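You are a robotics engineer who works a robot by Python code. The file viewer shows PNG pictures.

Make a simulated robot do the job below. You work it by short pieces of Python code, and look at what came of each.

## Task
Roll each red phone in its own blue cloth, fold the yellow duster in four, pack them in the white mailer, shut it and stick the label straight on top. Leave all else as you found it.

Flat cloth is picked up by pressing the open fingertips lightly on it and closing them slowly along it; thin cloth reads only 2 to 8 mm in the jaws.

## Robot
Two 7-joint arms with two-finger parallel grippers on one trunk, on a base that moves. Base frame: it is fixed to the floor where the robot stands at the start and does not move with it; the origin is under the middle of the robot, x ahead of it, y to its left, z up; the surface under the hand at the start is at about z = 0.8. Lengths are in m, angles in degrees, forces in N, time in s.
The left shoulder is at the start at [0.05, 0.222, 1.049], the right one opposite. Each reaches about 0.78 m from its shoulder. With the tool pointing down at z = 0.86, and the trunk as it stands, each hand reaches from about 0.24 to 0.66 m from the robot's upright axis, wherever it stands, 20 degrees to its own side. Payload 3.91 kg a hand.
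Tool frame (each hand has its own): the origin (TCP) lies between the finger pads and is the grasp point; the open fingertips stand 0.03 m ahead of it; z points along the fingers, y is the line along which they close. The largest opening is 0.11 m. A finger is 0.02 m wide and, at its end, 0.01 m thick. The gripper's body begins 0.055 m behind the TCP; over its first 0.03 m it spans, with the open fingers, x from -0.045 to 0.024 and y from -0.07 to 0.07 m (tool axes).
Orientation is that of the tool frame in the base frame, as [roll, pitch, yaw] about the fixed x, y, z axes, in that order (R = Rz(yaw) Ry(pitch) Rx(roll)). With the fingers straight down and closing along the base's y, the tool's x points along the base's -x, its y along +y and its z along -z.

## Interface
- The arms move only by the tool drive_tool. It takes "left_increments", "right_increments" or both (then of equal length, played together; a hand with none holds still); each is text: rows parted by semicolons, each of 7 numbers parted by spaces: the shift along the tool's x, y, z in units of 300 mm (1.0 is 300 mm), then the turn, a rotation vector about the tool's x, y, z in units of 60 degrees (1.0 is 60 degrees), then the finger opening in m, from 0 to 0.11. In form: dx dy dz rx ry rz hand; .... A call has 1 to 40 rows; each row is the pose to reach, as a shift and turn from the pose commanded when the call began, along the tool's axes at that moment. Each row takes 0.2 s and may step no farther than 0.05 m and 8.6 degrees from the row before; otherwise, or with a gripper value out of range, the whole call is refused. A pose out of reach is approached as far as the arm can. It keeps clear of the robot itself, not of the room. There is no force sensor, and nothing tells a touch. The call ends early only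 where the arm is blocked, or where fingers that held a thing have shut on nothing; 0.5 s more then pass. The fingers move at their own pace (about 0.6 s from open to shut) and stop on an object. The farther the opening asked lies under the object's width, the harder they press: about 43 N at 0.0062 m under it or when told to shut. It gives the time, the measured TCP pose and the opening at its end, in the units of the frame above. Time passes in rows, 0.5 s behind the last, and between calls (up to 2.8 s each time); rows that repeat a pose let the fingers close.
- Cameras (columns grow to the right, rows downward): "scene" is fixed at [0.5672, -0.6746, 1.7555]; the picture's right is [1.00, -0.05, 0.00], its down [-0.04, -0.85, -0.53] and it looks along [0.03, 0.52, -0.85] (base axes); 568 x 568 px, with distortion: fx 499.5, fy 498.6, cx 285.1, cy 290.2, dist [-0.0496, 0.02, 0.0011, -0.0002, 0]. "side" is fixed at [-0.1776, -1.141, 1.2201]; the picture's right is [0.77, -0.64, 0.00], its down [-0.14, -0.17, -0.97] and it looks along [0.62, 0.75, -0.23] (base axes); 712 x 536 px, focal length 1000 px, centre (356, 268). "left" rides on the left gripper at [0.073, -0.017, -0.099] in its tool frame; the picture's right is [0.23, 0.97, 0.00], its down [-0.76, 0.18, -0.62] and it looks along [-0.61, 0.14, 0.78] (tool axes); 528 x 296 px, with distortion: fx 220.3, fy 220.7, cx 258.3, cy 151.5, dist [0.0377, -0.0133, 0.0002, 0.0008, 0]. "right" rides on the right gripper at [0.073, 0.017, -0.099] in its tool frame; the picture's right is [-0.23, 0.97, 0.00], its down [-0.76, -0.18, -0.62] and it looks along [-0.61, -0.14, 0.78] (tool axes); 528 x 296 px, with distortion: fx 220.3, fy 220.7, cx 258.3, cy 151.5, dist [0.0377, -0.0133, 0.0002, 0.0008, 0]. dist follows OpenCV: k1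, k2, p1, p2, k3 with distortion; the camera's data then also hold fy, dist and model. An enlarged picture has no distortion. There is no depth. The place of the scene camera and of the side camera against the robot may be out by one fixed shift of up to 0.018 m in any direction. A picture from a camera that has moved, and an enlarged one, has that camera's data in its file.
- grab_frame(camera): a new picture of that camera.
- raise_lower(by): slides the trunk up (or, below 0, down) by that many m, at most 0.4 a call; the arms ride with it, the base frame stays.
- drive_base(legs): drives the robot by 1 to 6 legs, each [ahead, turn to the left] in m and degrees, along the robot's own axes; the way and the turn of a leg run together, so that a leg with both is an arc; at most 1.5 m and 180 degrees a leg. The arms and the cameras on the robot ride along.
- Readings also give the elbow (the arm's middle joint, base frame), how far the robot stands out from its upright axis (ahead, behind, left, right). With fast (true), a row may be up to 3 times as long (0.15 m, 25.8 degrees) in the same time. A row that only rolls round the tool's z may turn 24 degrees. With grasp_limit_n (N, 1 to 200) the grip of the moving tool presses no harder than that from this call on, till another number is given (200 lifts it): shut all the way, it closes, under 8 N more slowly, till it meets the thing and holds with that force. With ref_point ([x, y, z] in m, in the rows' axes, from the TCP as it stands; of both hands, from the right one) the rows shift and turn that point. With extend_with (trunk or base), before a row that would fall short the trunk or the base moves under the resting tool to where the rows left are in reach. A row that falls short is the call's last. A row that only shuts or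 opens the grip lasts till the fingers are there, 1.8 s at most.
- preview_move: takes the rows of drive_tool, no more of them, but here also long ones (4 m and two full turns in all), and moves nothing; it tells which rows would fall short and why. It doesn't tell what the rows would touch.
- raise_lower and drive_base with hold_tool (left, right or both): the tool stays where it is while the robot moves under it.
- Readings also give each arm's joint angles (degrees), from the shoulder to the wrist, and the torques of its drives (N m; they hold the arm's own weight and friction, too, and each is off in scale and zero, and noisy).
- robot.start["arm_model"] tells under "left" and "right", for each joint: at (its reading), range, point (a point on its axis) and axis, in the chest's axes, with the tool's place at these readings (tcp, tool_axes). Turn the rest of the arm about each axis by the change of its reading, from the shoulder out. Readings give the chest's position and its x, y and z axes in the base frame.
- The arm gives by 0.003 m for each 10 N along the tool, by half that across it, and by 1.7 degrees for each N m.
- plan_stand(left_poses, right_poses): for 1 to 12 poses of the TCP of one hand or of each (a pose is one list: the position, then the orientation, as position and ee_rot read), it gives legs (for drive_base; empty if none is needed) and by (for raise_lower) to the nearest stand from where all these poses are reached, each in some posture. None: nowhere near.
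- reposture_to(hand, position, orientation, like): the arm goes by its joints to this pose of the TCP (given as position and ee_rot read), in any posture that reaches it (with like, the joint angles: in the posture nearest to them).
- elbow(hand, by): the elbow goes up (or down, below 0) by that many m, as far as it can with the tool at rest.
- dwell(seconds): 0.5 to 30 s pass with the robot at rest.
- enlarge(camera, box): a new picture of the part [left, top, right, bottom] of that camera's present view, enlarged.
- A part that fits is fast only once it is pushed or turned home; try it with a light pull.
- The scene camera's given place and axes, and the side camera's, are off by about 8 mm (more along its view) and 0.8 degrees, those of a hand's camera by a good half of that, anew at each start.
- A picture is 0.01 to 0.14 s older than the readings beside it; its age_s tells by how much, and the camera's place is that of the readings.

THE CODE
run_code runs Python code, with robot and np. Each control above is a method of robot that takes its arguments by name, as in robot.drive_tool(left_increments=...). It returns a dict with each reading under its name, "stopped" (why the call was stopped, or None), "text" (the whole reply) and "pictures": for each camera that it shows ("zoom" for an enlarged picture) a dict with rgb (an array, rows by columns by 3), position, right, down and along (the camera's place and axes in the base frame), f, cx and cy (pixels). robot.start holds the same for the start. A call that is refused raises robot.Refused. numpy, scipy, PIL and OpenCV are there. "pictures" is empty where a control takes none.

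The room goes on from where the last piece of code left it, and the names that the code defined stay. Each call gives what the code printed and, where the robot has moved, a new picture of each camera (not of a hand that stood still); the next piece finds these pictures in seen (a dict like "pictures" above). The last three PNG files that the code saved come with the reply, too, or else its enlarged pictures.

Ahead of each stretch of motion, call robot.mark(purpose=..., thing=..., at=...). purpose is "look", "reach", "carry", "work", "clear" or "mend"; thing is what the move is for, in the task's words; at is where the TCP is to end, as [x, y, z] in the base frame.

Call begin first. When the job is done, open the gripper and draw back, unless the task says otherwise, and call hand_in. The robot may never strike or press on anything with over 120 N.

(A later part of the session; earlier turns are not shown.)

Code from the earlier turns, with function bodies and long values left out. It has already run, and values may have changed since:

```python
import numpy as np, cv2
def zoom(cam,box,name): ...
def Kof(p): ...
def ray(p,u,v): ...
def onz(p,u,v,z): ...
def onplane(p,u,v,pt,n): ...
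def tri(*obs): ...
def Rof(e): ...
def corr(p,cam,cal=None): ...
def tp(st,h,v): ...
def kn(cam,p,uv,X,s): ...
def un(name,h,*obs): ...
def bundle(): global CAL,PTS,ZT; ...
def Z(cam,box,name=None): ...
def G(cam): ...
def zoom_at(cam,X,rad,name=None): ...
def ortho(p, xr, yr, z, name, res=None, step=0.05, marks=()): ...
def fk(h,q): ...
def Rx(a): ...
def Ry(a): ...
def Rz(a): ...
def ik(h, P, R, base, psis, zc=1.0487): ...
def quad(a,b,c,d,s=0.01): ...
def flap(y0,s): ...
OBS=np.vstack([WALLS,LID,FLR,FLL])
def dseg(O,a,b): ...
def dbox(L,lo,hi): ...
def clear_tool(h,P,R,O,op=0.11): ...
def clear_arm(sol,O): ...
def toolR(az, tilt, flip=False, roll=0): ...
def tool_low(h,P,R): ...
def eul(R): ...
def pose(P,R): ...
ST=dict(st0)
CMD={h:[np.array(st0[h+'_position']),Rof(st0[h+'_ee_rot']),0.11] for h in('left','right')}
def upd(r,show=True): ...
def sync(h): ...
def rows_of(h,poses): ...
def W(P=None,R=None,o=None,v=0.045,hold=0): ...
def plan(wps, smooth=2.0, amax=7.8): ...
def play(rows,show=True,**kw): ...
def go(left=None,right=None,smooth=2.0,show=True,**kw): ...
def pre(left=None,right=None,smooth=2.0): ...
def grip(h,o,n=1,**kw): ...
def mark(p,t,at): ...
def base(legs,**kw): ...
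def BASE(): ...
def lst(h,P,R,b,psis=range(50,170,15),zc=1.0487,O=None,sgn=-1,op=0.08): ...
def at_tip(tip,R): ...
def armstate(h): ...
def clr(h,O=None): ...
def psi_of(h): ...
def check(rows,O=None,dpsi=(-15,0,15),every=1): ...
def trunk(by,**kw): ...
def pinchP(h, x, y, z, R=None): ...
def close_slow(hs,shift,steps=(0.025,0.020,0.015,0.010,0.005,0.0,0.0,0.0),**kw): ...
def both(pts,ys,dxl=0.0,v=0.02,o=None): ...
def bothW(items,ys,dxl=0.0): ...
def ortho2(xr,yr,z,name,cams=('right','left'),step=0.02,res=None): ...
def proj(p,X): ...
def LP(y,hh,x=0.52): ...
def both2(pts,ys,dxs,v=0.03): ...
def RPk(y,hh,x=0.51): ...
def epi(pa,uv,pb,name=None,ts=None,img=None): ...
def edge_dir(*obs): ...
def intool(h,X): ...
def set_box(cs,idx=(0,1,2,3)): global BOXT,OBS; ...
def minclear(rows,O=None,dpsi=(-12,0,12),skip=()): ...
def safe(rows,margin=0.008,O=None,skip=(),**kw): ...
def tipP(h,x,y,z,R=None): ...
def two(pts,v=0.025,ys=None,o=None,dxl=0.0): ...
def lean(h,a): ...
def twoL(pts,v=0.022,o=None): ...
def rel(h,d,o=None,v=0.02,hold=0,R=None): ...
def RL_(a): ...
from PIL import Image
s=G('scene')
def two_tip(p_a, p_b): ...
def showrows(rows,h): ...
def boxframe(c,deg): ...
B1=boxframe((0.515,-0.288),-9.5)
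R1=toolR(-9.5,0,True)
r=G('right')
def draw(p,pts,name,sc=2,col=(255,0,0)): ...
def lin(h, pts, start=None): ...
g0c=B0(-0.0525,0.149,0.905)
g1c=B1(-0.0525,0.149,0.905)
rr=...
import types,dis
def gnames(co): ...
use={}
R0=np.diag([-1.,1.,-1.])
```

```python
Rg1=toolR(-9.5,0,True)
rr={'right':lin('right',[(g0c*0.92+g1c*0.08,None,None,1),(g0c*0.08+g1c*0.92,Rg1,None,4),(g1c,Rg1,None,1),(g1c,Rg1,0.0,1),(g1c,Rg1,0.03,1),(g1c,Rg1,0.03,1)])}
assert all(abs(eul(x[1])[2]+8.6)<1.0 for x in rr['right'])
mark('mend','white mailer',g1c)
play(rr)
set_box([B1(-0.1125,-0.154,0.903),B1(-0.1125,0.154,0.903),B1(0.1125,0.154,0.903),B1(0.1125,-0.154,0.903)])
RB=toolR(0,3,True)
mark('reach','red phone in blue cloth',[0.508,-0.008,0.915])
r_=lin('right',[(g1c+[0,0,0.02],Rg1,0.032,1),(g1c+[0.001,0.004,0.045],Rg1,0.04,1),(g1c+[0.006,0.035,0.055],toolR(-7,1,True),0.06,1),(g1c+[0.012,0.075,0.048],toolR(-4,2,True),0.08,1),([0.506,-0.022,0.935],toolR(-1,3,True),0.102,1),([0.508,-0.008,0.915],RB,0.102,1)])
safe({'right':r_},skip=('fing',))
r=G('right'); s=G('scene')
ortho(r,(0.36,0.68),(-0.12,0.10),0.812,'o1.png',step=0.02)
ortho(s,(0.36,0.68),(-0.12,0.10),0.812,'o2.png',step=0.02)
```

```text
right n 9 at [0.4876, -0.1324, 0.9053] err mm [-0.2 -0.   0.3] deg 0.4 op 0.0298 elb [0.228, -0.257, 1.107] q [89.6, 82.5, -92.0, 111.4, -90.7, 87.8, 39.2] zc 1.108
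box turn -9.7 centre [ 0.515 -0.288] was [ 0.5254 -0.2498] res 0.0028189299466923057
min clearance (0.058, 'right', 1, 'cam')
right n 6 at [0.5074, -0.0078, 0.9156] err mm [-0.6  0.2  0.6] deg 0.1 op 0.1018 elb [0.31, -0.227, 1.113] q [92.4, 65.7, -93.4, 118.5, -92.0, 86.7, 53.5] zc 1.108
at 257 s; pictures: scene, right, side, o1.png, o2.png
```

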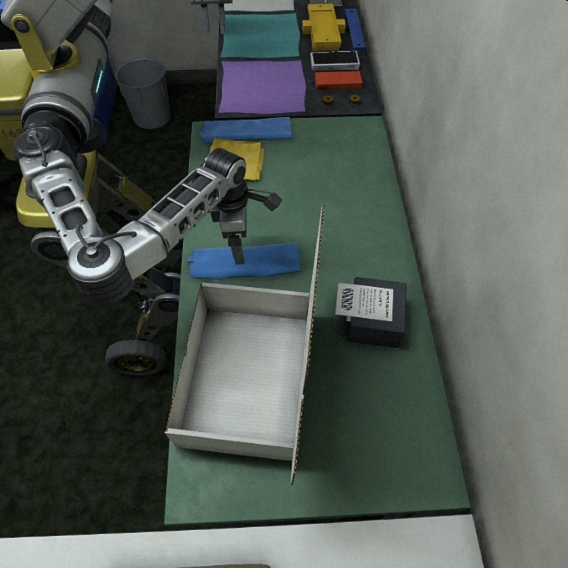

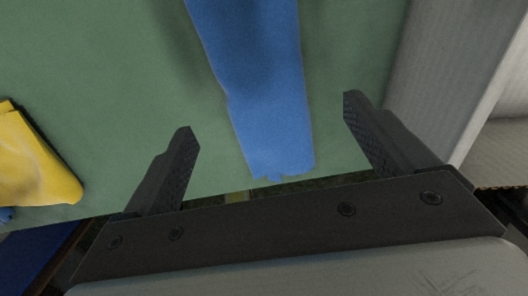

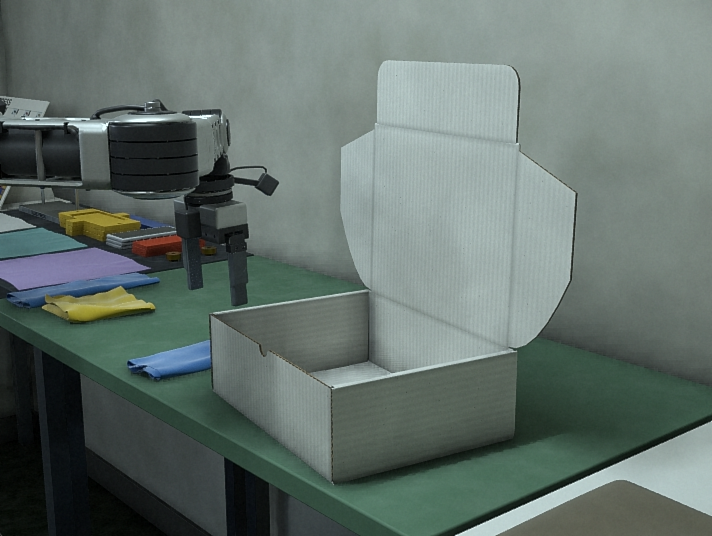

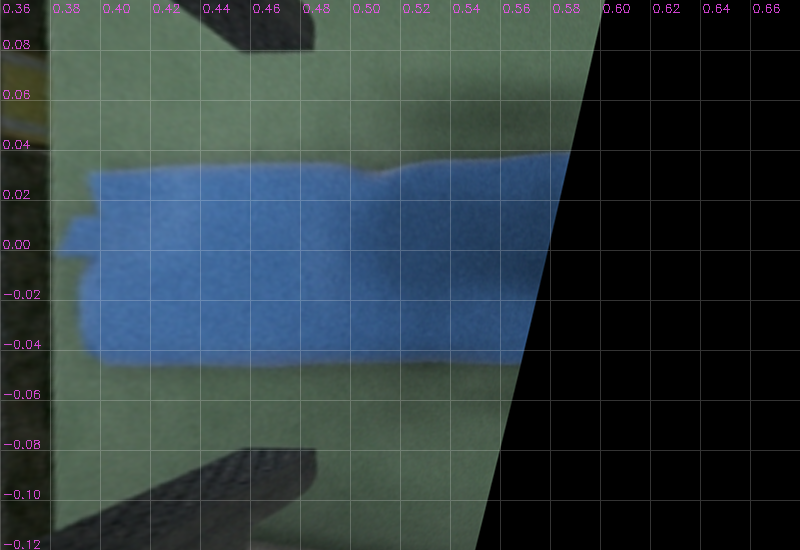

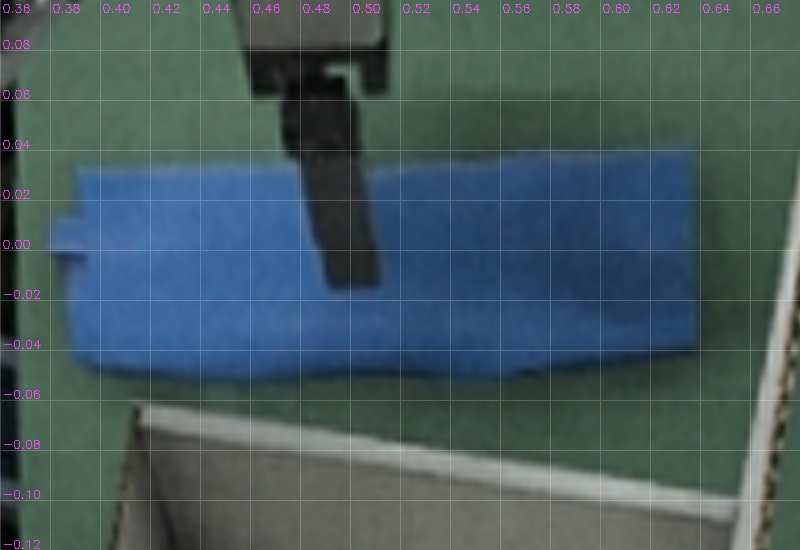

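```python
zs=Z('scene',[155,270,355,470],'z1.png'); zd=Z('side',[195,255,535,510],'z2.png')
Image.fromarray(zs['rgb']).resize((1136,1136),Image.LANCZOS).save('z1.png')
Image.fromarray(zd['rgb']).resize((1424,1072),Image.LANCZOS).save('z2.png')
```

```text
at 257 s; pictures: z1.png, z2.png
```

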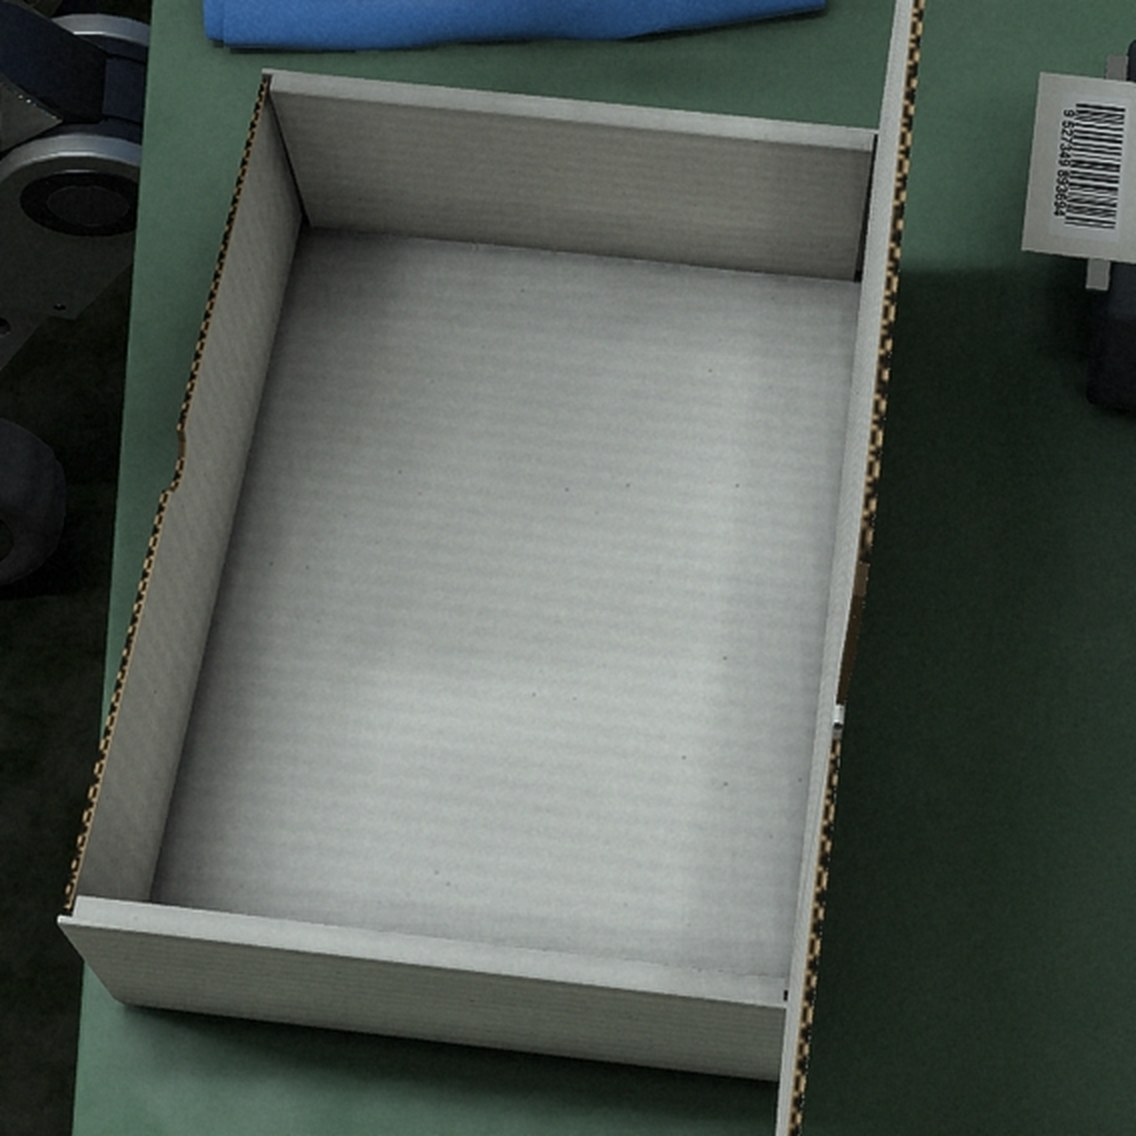

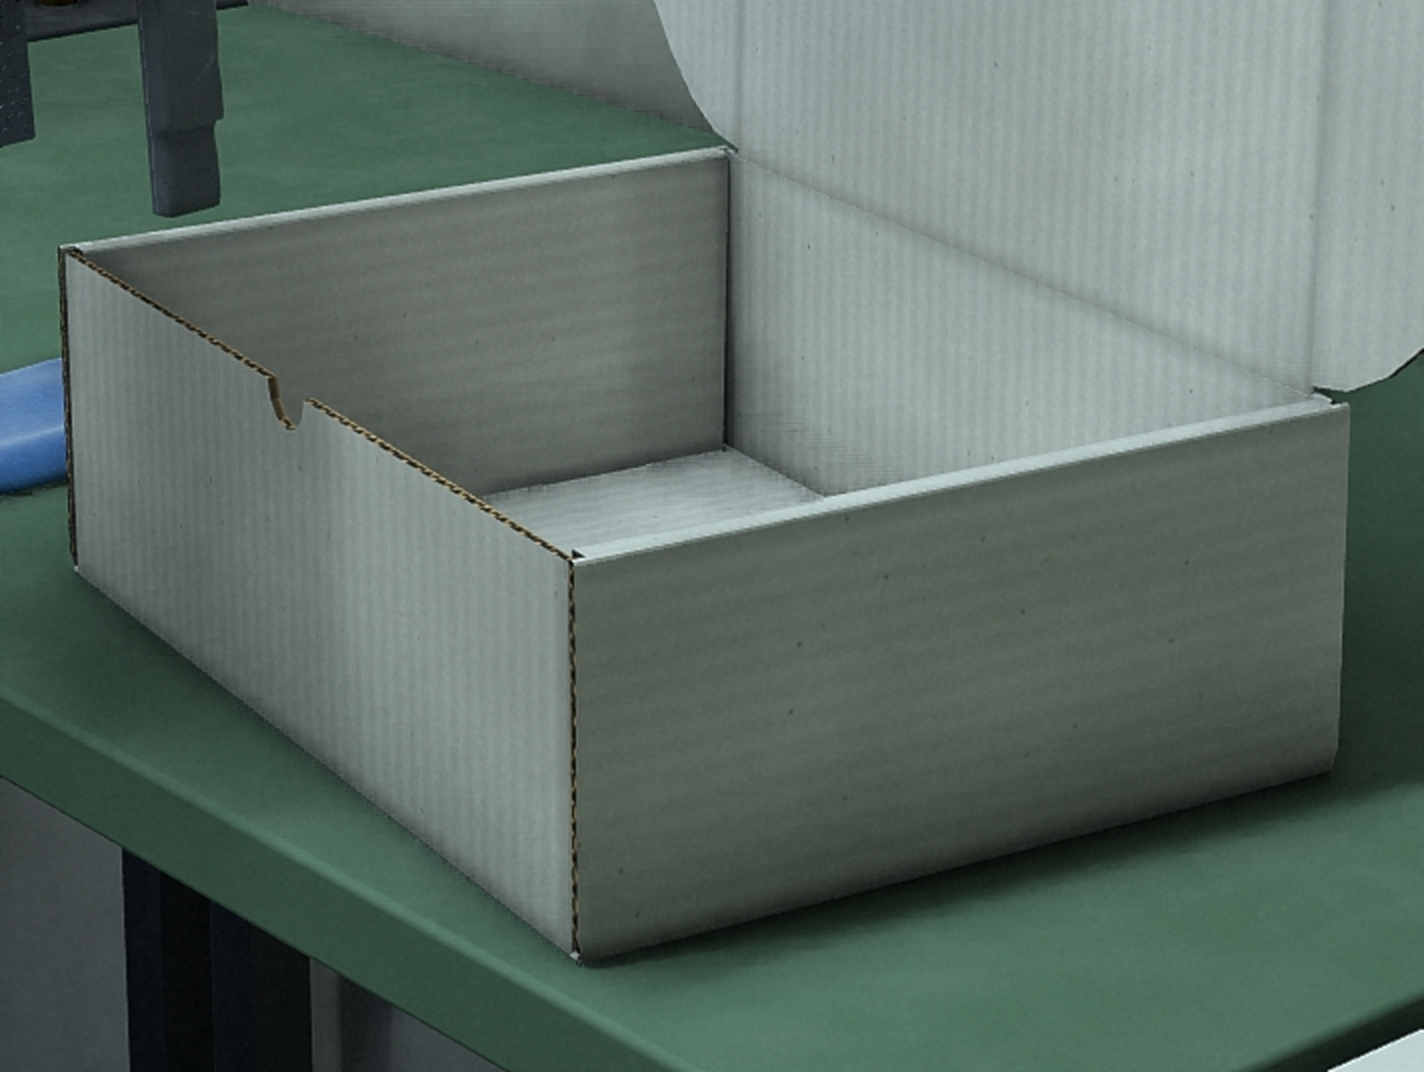

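```python
h2=lambda u,v:((u+.5)/2-.5,(v+.5)/2-.5)
FR=tri((zs,*h2(58,917)),(zd,*h2(572,562))); FL=tri((zs,*h2(262,69)),(zd,*h2(59,246))); BLi=tri((zs,*h2(872,151)),(zd,*h2(727,157)))
print(FR,FL,BLi)
for nm,uv in dict(FRo=(58,917),FLo=(262,69),BLo=(878,130),BLi=(872,151),FLi=(274,90),FRi=(79,897),BRi=(786,986),BRo=(786,1006)).items():
    print(nm,onz(zs,*h2(*uv),0.9025).round(4))
for nm,uv in dict(floorFL=(303,227),floorBL=(858,281),floorFR=(150,903)).items():
    print(nm,onz(zs,*h2(*uv),0.803).round(4))
for nm,uv,z in (('FRb',(580,965),0.8),('BRb',(1336,768),0.8),('FLb',(76,571),0.8),('BRt',(1350,404),0.9025),('BLt',(722,147),0.9025)):
    print(nm,onz(zd,*h2(*uv),z).round(4))
```

```text
(array([ 0.3813, -0.4225,  0.9014]), [0.0005, 0.0005]) (array([ 0.4292, -0.1193,  0.9019]), [0.0002, 0.0002]) (array([ 0.646 , -0.1622,  0.901 ]), [0.0003, 0.0003])
FRo [ 0.3812 -0.4225  0.9025]
FLo [ 0.4291 -0.1196  0.9025]
BLo [ 0.6488 -0.1548  0.9025]
BLi [ 0.6461 -0.1634  0.9025]
FLi [ 0.4338 -0.1287  0.9025]
FRi [ 0.3871 -0.4166  0.9025]
BRi [ 0.6006 -0.4526  0.9025]
BRo [ 0.6003 -0.4585  0.9025]
floorFL [ 0.431 -0.129  0.803]
floorBL [ 0.6448 -0.1621  0.803 ]
floorFR [ 0.3891 -0.3902  0.803 ]
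FRb [ 0.385  -0.4201  0.8   ]
BRb [ 0.6098 -0.453   0.8   ]
FLb [ 0.4338 -0.1148  0.8   ]
BRt [ 0.6031 -0.4593  0.9025]
BLt [ 0.6491 -0.1555  0.9025]
at 257 s; pictures: none, as the robot has not moved
```

```python
BX=boxframe((0.515,-0.289),-9.05)
set_box([BX(-0.1112,-0.1535,0.902),BX(-0.1112,0.1535,0.902),BX(0.1112,0.1535,0.902),BX(0.1112,-0.1535,0.902)])
RB=toolR(0.5,3,True)
PB=pinchP('right',0.512,-0.006,0.8008,RB); print(PB)
mark('reach','red phone in blue cloth',PB)
r_=lin('right',[(PB+[0,0,0.055],RB,0.102,1),(PB+[0,0,0.028],RB,0.102,1),(PB+[0,0,0.010],RB,0.102,1),(PB+[0,0,0.002],RB,0.102,1),(PB,RB,0.102,1),(PB,RB,0.092,1),(PB,RB,0.082,1)])
safe({'right':r_},grasp_limit_n=30)
grip('right',0.0,grasp_limit_n=30)
print(ST['right_opening'])
```

```text
box turn -9.2 centre [ 0.515 -0.289] was [ 0.5254 -0.2498] res 0.002389560786590139
[ 0.5104 -0.006   0.8313]
min clearance (0.049, 'right', 2, 'body')
right n 7 at [0.5103, -0.0063, 0.8321] err mm [-0.1 -0.3  0.8] deg 0.1 op 0.0818 elb [0.318, -0.221, 1.088] q [82.9, 63.3, -99.2, 115.2, -102.1, 75.5, 53.9] zc 1.11
right n 1 at [0.5103, -0.0064, 0.8322] err mm [-0.1 -0.4  0.9] deg 0.1 op 0.0716 elb [0.319, -0.221, 1.088] q [82.9, 63.3, -99.1, 115.2, -102.1, 75.6, 53.9] zc 1.11
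0.0716
at 260 s; pictures: scene, right, side
```

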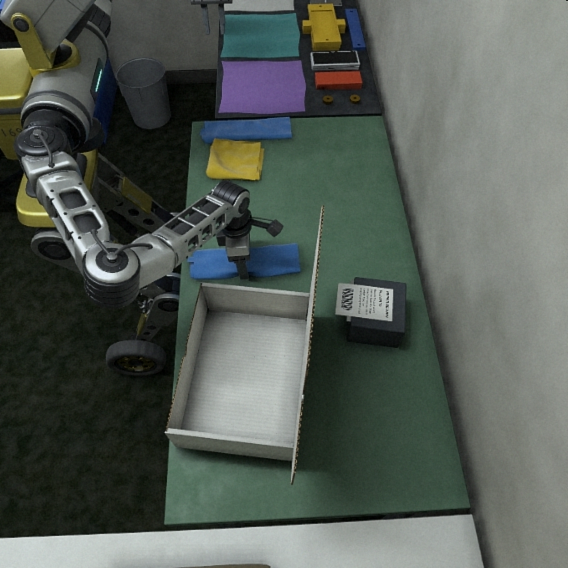

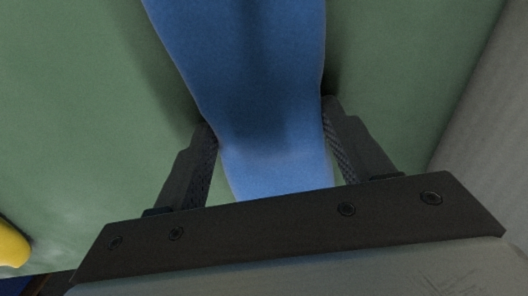

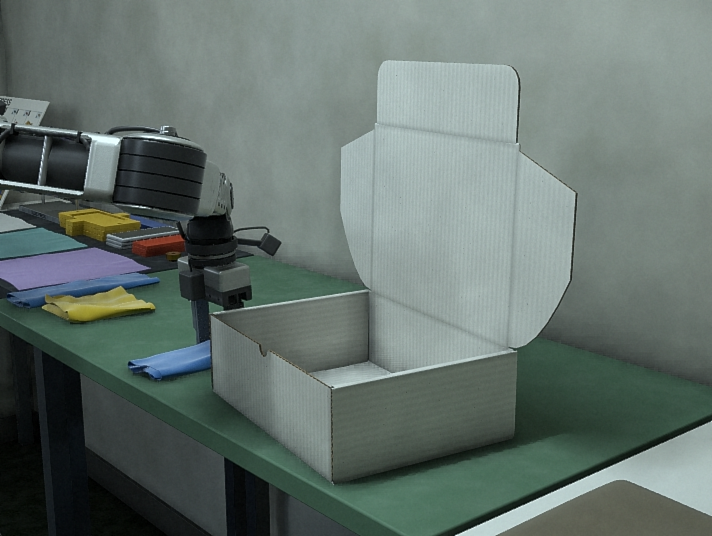

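```python
mark('carry','red phone in blue cloth',BX(0.044,0,0.84))
r_=lin('right',[(PB+[0,0,0.006],RB,0,1),(PB+[0,0,0.02],RB,0,1),(PB+[-0.012,0,0.16],RB,0,5),(PB+[-0.014,0,0.18],RB,0,1)])
safe({'right':r_})
zd=zoom_at('side',[0.5,0,0.96],0.17,'z1.png'); zs=zoom_at('scene',[0.5,0,0.96],0.17,'z2.png')
```

```text
min clearance (0.049, 'right', 0, 'body')
right n 8 at [0.4962, -0.0065, 1.0124] err mm [-0.2 -0.5  1.1] deg 0.1 op 0.0708 elb [0.308, -0.226, 1.143] q [103.1, 65.2, -86.3, 118.1, -80.0, 99.3, 54.0] zc 1.109
at 262 s; pictures: scene, right, side, z1.png, z2.png
```

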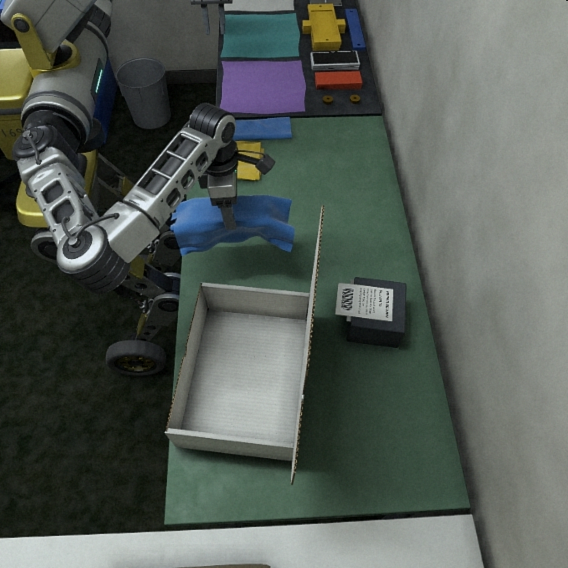

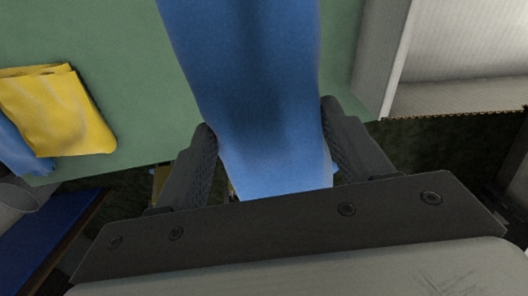

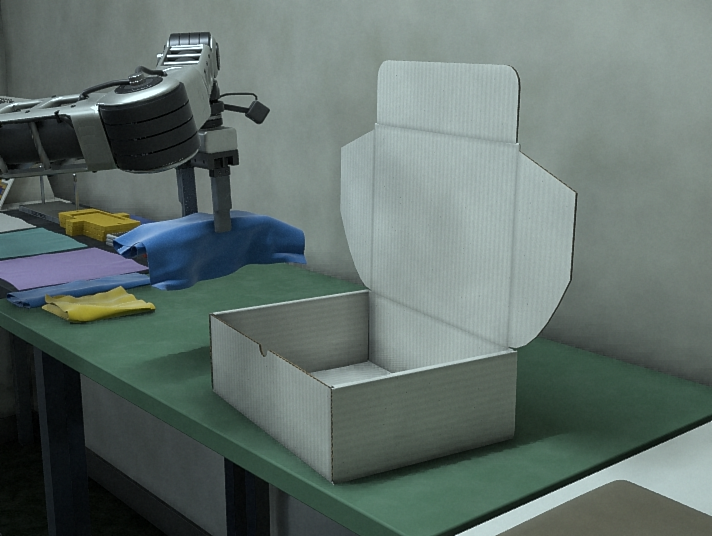

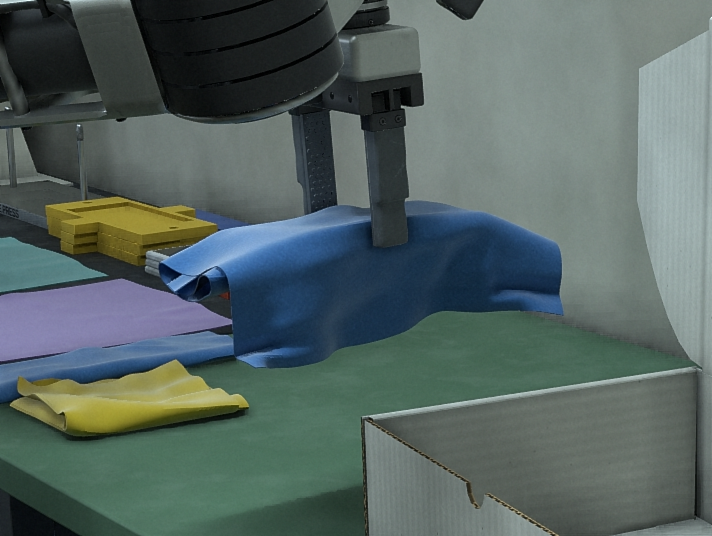

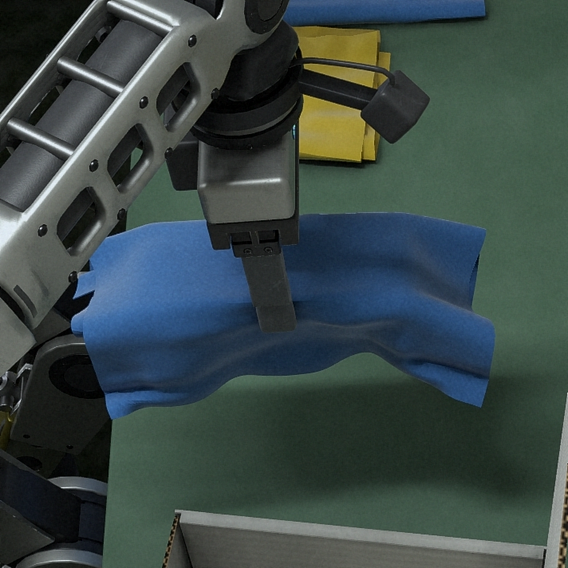

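```python
print(tri((zd,237,357),(zs,110,418)),tri((zd,563,316),(zs,482,407)),tri((zd,440,311),(zs,365,353)))
print('tip',tp(ST,'right',[0,0,0.03]))
from scipy.spatial.transform import Rotation as Ro
def axrot(ax,deg): return Ro.from_rotvec(np.array(ax,float)/np.linalg.norm(ax)*np.radians(deg)).as_matrix()
aB=BX(1,0,0)-BX(0,0,0); nB=BX(0,1,0)-BX(0,0,0)
def tobox(X): X=np.array(X); d=X-BX(0,0,0); return np.stack([d@aB,d@nB,X[...,2]],-1)
def place_rows(side,u_end,v,lean,Rlev,floor=0.8035):
    # side=+1: tail on +u side, swept toward +u.  returns list of (P,R)
    out=[]
    for hgt,off,f in [(0.085,0.079,0),(0.066,0.079,0),(0.055,0.076,0),(0.046,0.064,0),(0.038,0.050,0.1),(0.030,0.036,0.3),(0.021,0.022,0.55),(0.013,0.011,0.8),(0.006,0.004,0.95),(0.0015,0.0,1.0)]:
        R=axrot(nB,-side*lean*f)@Rlev
        tipc=BX(u_end-side*off,v,floor+hgt+0.045*np.sin(np.radians(lean*f)))
        out.append((tipc-0.03*R[:,2],R))
    return out
RBk=toolR(80.95+0.5,3,True)
pl=place_rows(+1,0.044,-0.002,9,RBk)
Pc=CMD['right'][0]
rows=pre(right=[W(np.array([0.482,-0.13,1.02]),toolR(45,3,True),0,v=0.03),W(BX(-0.036,0.0,1.015),RBk,0,v=0.03),W(pl[0][0],pl[0][1],0,v=0.022)],smooth=1.5)
allr={'right':list(rows['right'])+[(P,R,0.0) for P,R in pl[1:]]}
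print(minclear(allr))
roll_pts=np.array([[x,y,z] for x in (-0.13,-0.065,0,0.065,0.125) for y,z in ((-0.04,0.03),(-0.04,0.01),(0.04,0.03),(0.045,0.01),(0.05,0.06),(0.05,0.095))])
from scipy.spatial import cKDTree
T=cKDTree(OBS)
for P,R,o in allr['right']:
    X=P+roll_pts@R.T; X=X[X[:,2]>0.80]
    body=P+np.array([[x,y,-0.055] for x in(-0.045,0.024) for y in(-0.072,0.072)])@R.T
    print(tobox(P).round(3),np.round(eul(R),1),'roll clr',T.query(X)[0].min().round(3),'body u',tobox(body)[:,0].min().round(3),tobox(body)[:,0].max().round(3),'z',body[:,2].min().round(3))
```

```text
(array([ 0.3869, -0.0648,  0.93  ]), [0.0067, 0.0067]) (array([ 0.6143, -0.0669,  0.9242]), [0.0013, 0.0013]) (array([ 0.5447, -0.0284,  0.931 ]), [0.0009, 0.0009])
tip [ 0.4978 -0.0064  0.9824]
rows 17 every row is in reach
(0.012, 'right', 25, 'body')
[-0.063  0.269  1.012] [180.   -3.    3.1] roll clr 0.048 body u -0.124 -0.027 z 1.064
[-0.062  0.25   1.013] [180.  -3.  10.] roll clr 0.031 body u -0.13 -0.018 z 1.066
[-0.061  0.228  1.015] [180.   -3.   17.7] roll clr 0.014 body u -0.136 -0.01 z 1.067
[-0.06   0.207  1.016] [180.   -3.   25.3] roll clr 0.024 body u -0.14 -0.002 z 1.069
[-0.059  0.185  1.018] [180.  -3.  33.] roll clr 0.015 body u -0.143 0.005 z 1.07
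[-0.058  0.164  1.019] [180.   -3.   40.6] roll clr 0.018 body u -0.144 0.01 z 1.072
[-0.056  0.139  1.019] [180.  -3.  48.] roll clr 0.03 body u -0.142 0.016 z 1.072
[-0.052  0.11   1.019] [180.  -3.  55.] roll clr 0.024 body u -0.137 0.022 z 1.071
[-0.047  0.081  1.018] [180.  -3.  62.] roll clr 0.033 body u -0.131 0.027 z 1.07
[-0.043  0.052  1.017] [180.   -3.   69.1] roll clr 0.03 body u -0.124 0.031 z 1.069
[-0.039  0.022  1.016] [-180.    -3.    76.1] roll clr 0.026 body u -0.115 0.034 z 1.068
[-0.036  0.003  1.008] [180.   -3.   80.7] roll clr 0.027 body u -0.109 0.036 z 1.06
[-0.036 -0.001  0.988] [180.   -3.   81.5] roll clr 0.025 body u -0.108 0.037 z 1.041
[-0.035 -0.002  0.967] [180.   -3.   81.5] roll clr 0.026 body u -0.108 0.037 z 1.019
[-0.035 -0.003  0.945] [180.   -3.   81.5] roll clr 0.024 body u -0.107 0.037 z 0.998
[-0.035 -0.003  0.926] [180.   -3.   81.5] roll clr 0.022 body u -0.107 0.037 z 0.978
[-0.035 -0.004  0.918] [180.   -3.   81.5] roll clr 0.021 body u -0.107 0.037 z 0.971
[-0.035 -0.004  0.899] [180.   -3.   81.4] roll clr 0.021 body u -0.107 0.037 z 0.952
[-0.032 -0.004  0.888] [180.   -3.   81.4] roll clr 0.021 body u -0.104 0.04 z 0.941
[-0.02  -0.004  0.879] [180.   -3.   81.4] roll clr 0.021 body u -0.092 0.052 z 0.932
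[-0.006 -0.004  0.872] [179.1  -3.   81.5] roll clr 0.021 body u -0.08 0.065 z 0.924
[ 0.007 -0.004  0.866] [177.3  -3.   81.6] roll clr 0.021 body u -0.068 0.076 z 0.915
[ 0.019 -0.004  0.858] [175.   -2.9  81.7] roll clr 0.021 body u -0.057 0.087 z 0.904
[ 0.029 -0.004  0.852] [172.8  -2.9  81.8] roll clr 0.021 body u -0.049 0.095 z 0.895
[ 0.036 -0.004  0.846] [171.4  -2.9  81.9] roll clr 0.022 body u -0.044 0.099 z 0.887
[ 0.039 -0.004  0.842] [171.   -2.9  81.9] roll clr 0.021 body u -0.041 0.103 z 0.882
at 263 s; pictures: scene, side
```

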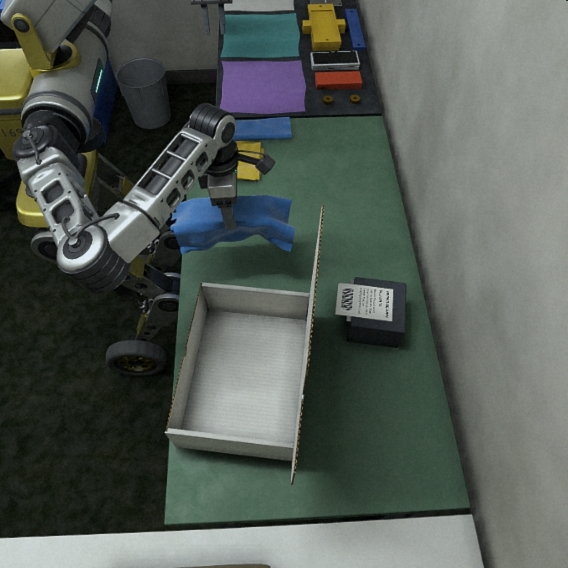

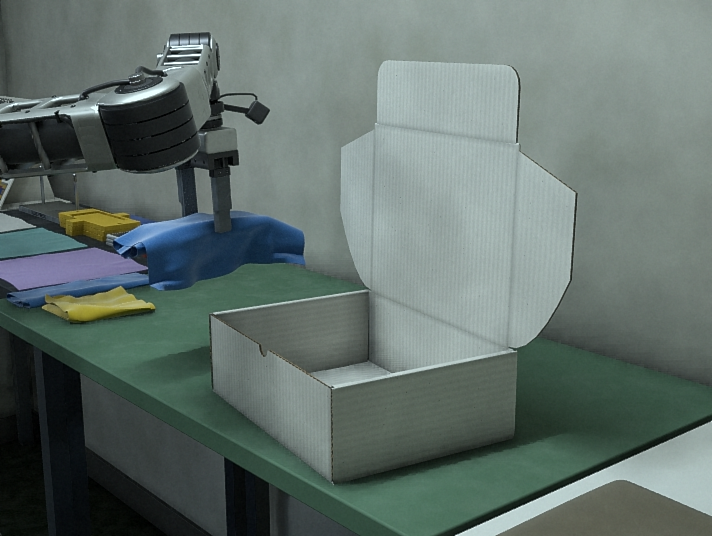

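```python
def place_rows(side,u_end,v,lean,Rlev,floor=0.8035,tab=None):
    out=[]
    for hgt,off,f in tab or [(0.085,0.084,0),(0.066,0.084,0),(0.052,0.080,0),(0.044,0.066,0),(0.037,0.051,0.1),(0.029,0.036,0.3),(0.021,0.023,0.55),(0.013,0.012,0.8),(0.006,0.004,0.95),(0.0015,0.0,1.0)]:
        R=axrot(nB,-side*lean*f)@Rlev
        tipc=BX(u_end-side*off,v,floor+hgt+0.045*np.sin(np.radians(lean*f)))
        out.append((tipc-0.03*R[:,2],R))
    return out
pl=place_rows(+1,0.044,-0.001,9,RBk)
rows=pre(right=[W(np.array([0.470,-0.13,1.02]),toolR(45,3,True),0,v=0.03),W(BX(-0.041,0.0,1.015),RBk,0,v=0.03),W(pl[0][0],pl[0][1],0,v=0.022)],smooth=1.5)
allr={'right':list(rows['right'])+[(P,R,0.0) for P,R in pl[1:]]+[(pl[-1][0],pl[-1][1],0.0)]}
safe(allr)
zs=Z('scene',[155,270,355,470],'z1.png')
```

```text
rows 17 every row is in reach
min clearance (0.012, 'right', 26, 'body')
right n 27 at [0.5522, -0.2981, 0.8418] err mm [-1.2 -0.4  0.2] deg 0.2 op 0.0708 elb [0.245, -0.253, 1.098] q [82.2, 78.8, -96.5, 72.4, -84.4, 66.9, -88.9] zc 1.1102
at 268 s; pictures: scene, right, side, z1.png
```

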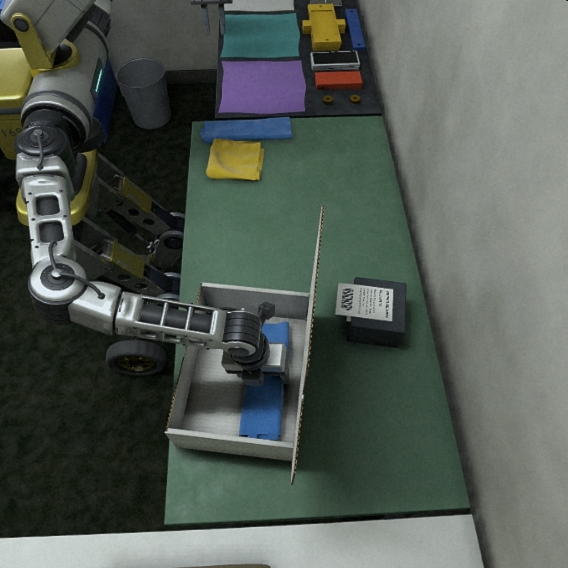

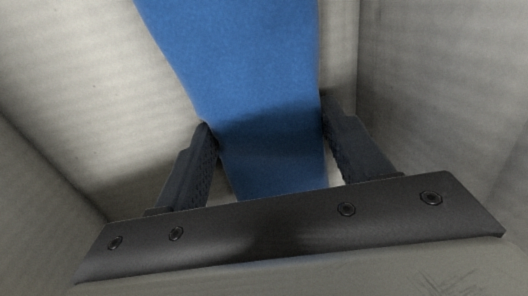

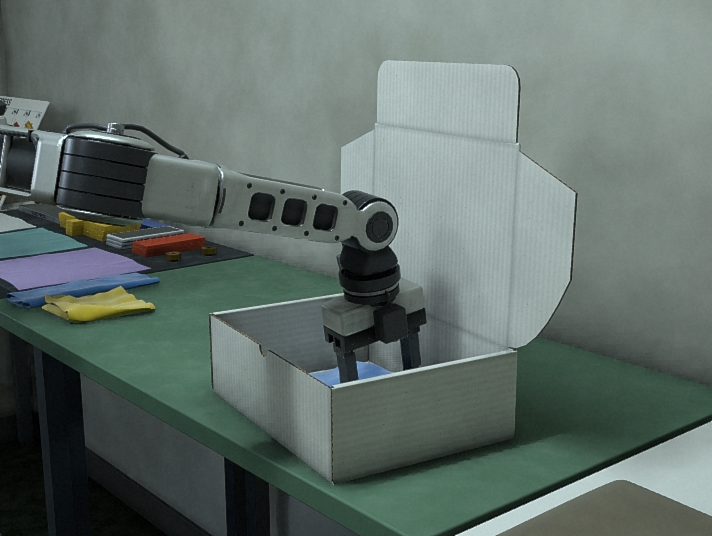

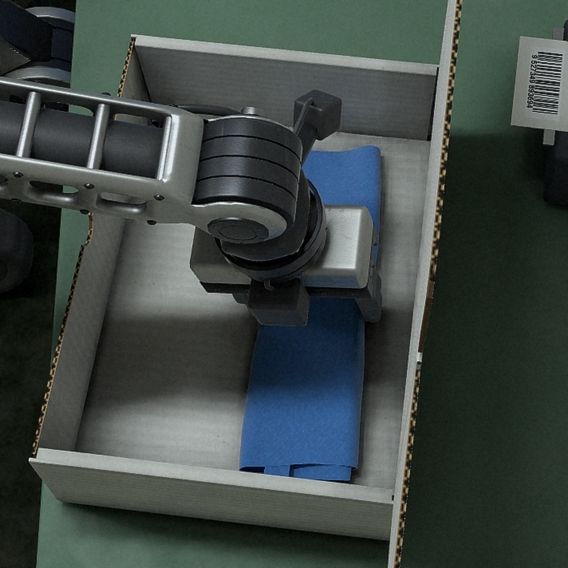

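```python
Pe,Re=pl[-1]
mark('clear','red phone in blue cloth',BX(0.0,0.0,0.97))
r0=lin('right',[(Pe+[0,0,0.001],Re,0.082,1),(Pe+[0,0,0.002],Re,0.092,1),(Pe+[0,0,0.002],Re,0.092,1),(Pe-0.010*Re[:,2],Re,0.092,1),(Pe-0.030*Re[:,2],Re,0.092,1)])
safe({'right':r0},margin=0.005)
RA=toolR(0,3,True)
rows=pre(right=[W(BX(0.0,0.01,0.97),RBk,0.095,v=0.035),W(np.array([0.49,0.0,0.975]),toolR(45,3,True),0.1,v=0.047),W(np.array([0.51,0.38,0.95]),RA,0.102,v=0.047),W(np.array([0.516,0.44,0.915]),RA,0.102,v=0.035)],smooth=1.5)
mark('reach','red phone in blue cloth',[0.516,0.44,0.915])
safe(rows)
r=G('right'); s=G('scene')
ortho(r,(0.36,0.68),(0.33,0.55),0.812,'o1.png',step=0.02)
zs=Z('scene',[155,270,355,470],'z1.png')
ortho(Z('scene',[185,80,305,200]),(0.36,0.68),(0.33,0.55),0.812,'o2.png',step=0.02)
```

```text
min clearance (0.009, 'right', 2, 'fing')
right n 5 at [0.5481, -0.298, 0.8722] err mm [-0.5  0.5  1. ] deg 0.2 op 0.092 elb [0.235, -0.255, 1.103] q [85.2, 80.9, -94.2, 75.0, -85.9, 71.8, -88.0] zc 1.1102
rows 21 every row is in reach
min clearance (0.017, 'right', 0, 'fing')
right n 21 at [0.5154, 0.4403, 0.9155] err mm [-0.6  0.3  0.5] deg 0.1 op 0.1008 elb [0.436, 0.161, 1.126] q [94.2, -20.7, -96.2, 59.3, -85.6, 85.0, 80.3] zc 1.1083
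at 274 s; pictures: scene, right, side, o1.png, z1.png, o2.png
```

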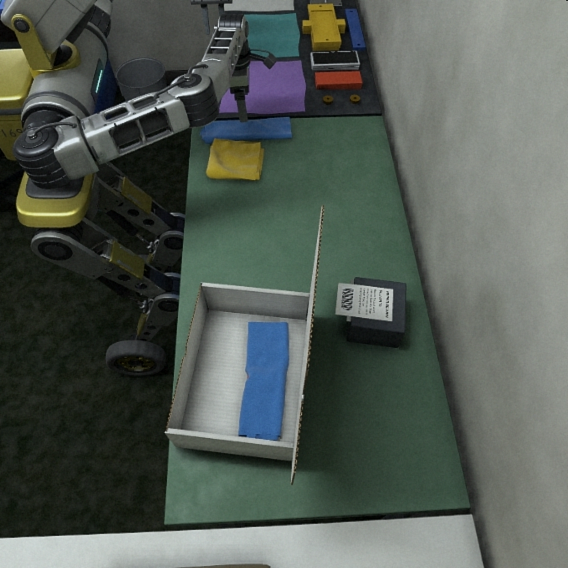

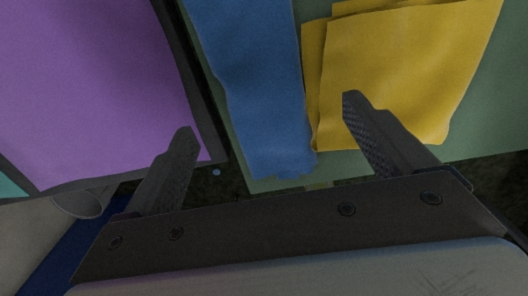

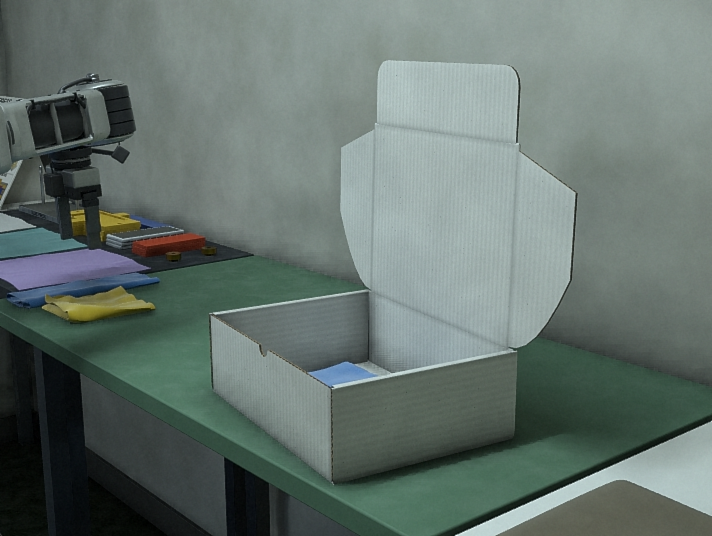

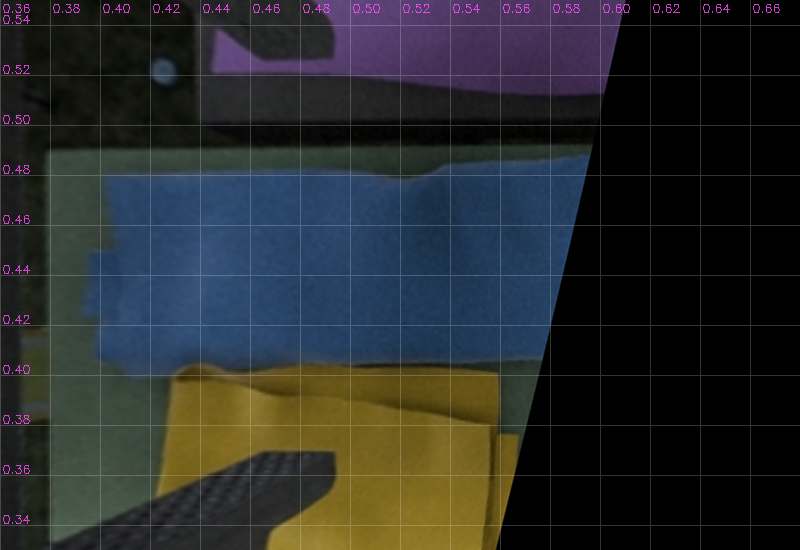

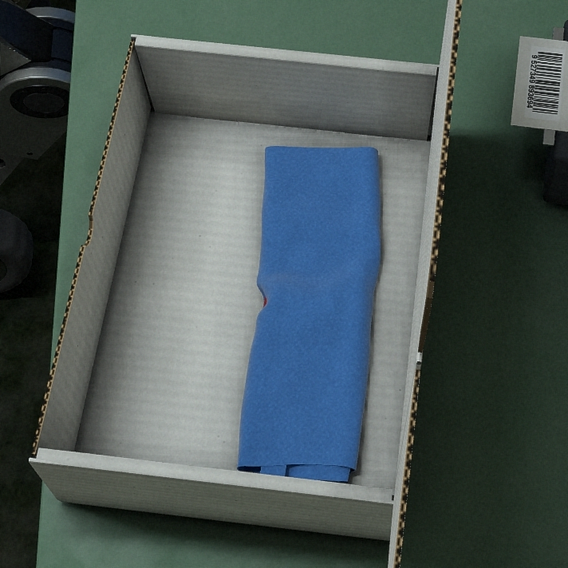

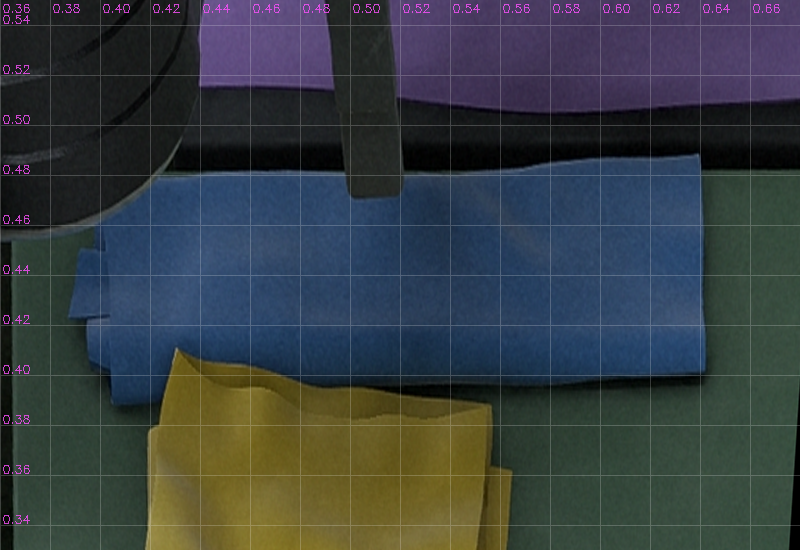

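```python
z1=Z('scene',[228,355,268,395],'z1.png')
z2=zoom_at('right',[0.52,0.41,0.808],0.035,'z2.png')
Image.fromarray(z2['rgb']).resize((1056,592),Image.LANCZOS).save('z2.png')
z3=Z('side',[60,262,170,345],'z3.png')
```

```text
at 274 s; pictures: z1.png, z2.png, z3.png
```

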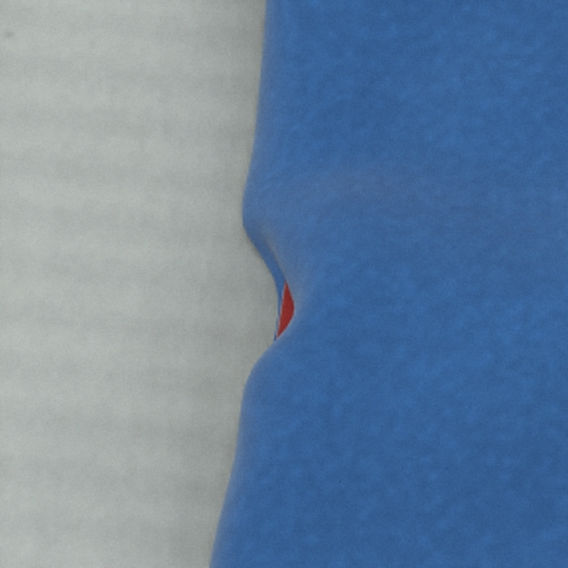

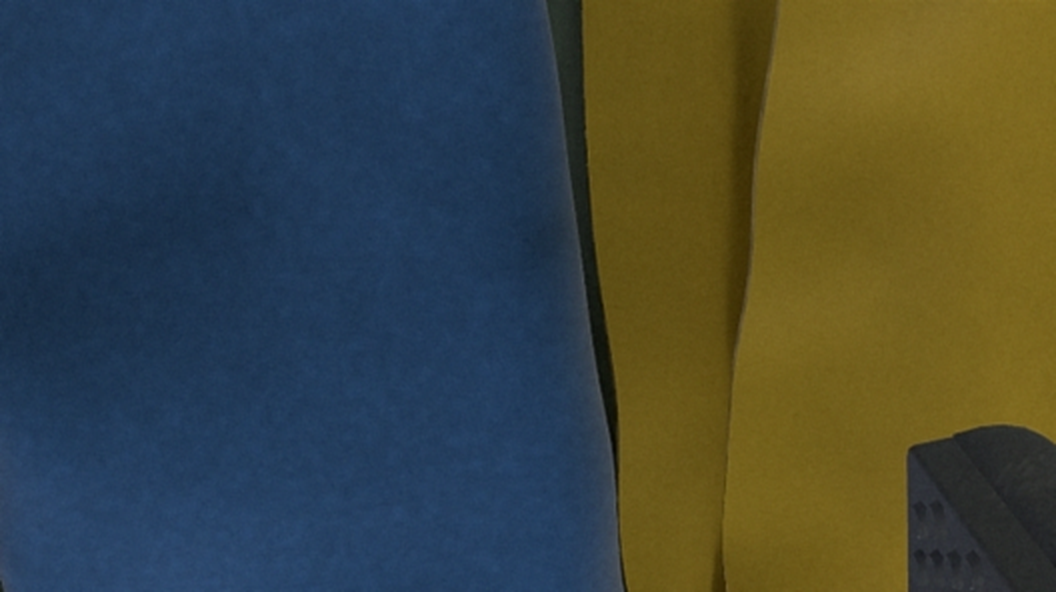

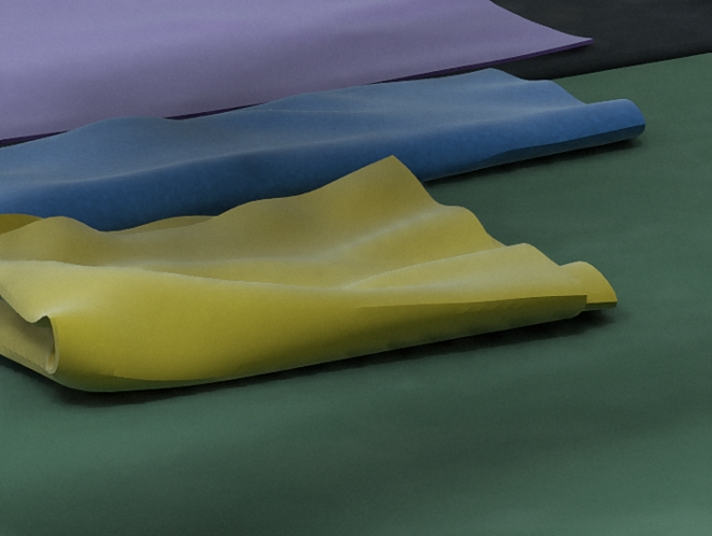

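```python
RA=toolR(0,3,True)
PA=pinchP('right',0.521,0.4465,0.8028,RA); print(PA)
r_=lin('right',[(PA+[0,-0.002,0.055],RA,0.092,1),(PA+[0,0,0.032],RA,0.086,1),(PA+[0,0,0.018],RA,0.086,1),(PA+[0,0,0.007],RA,0.086,1),(PA+[0,0,0.001],RA,0.086,1),(PA,RA,0.086,1),(PA+[0,-0.003,0],RA,0.079,1)])
print(robot.preview_move(right_increments=rows_of('right',r_))['text'][:400])
print(minclear({'right':r_}))
```

```text
[0.5194 0.4465 0.8333]
every row is in reach
(0.087, 'right', 6, 'table')
at 274 s; pictures: scene, side
```

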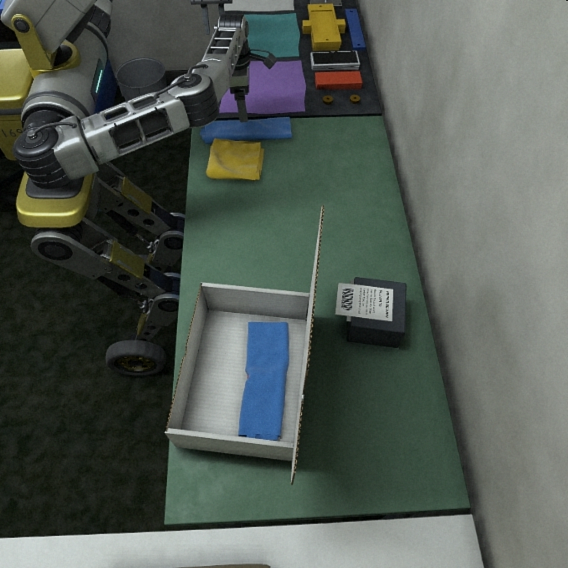

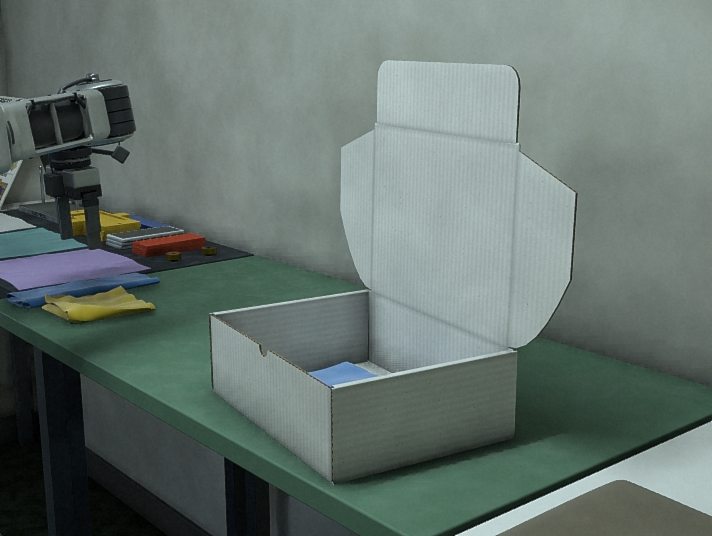

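```python
mark('reach','red phone in blue cloth',PA)
safe({'right':r_},grasp_limit_n=22)
z2=zoom_at('right',[0.52,0.415,0.808],0.04,'z2.png')
Image.fromarray(z2['rgb']).resize((1056,592),Image.LANCZOS).save('z2.png')
z3=Z('side',[60,262,170,345],'z3.png')
```

```text
min clearance (0.087, 'right', 6, 'table')
right n 7 at [0.5191, 0.4438, 0.8337] err mm [-0.3  0.3  0.4] deg 0.2 op 0.0788 elb [0.429, 0.171, 1.071] q [82.1, -22.9, -99.3, 53.4, -95.0, 80.2, 78.1] zc 1.1106
at 276 s; pictures: scene, right, side, z2.png, z3.png
```

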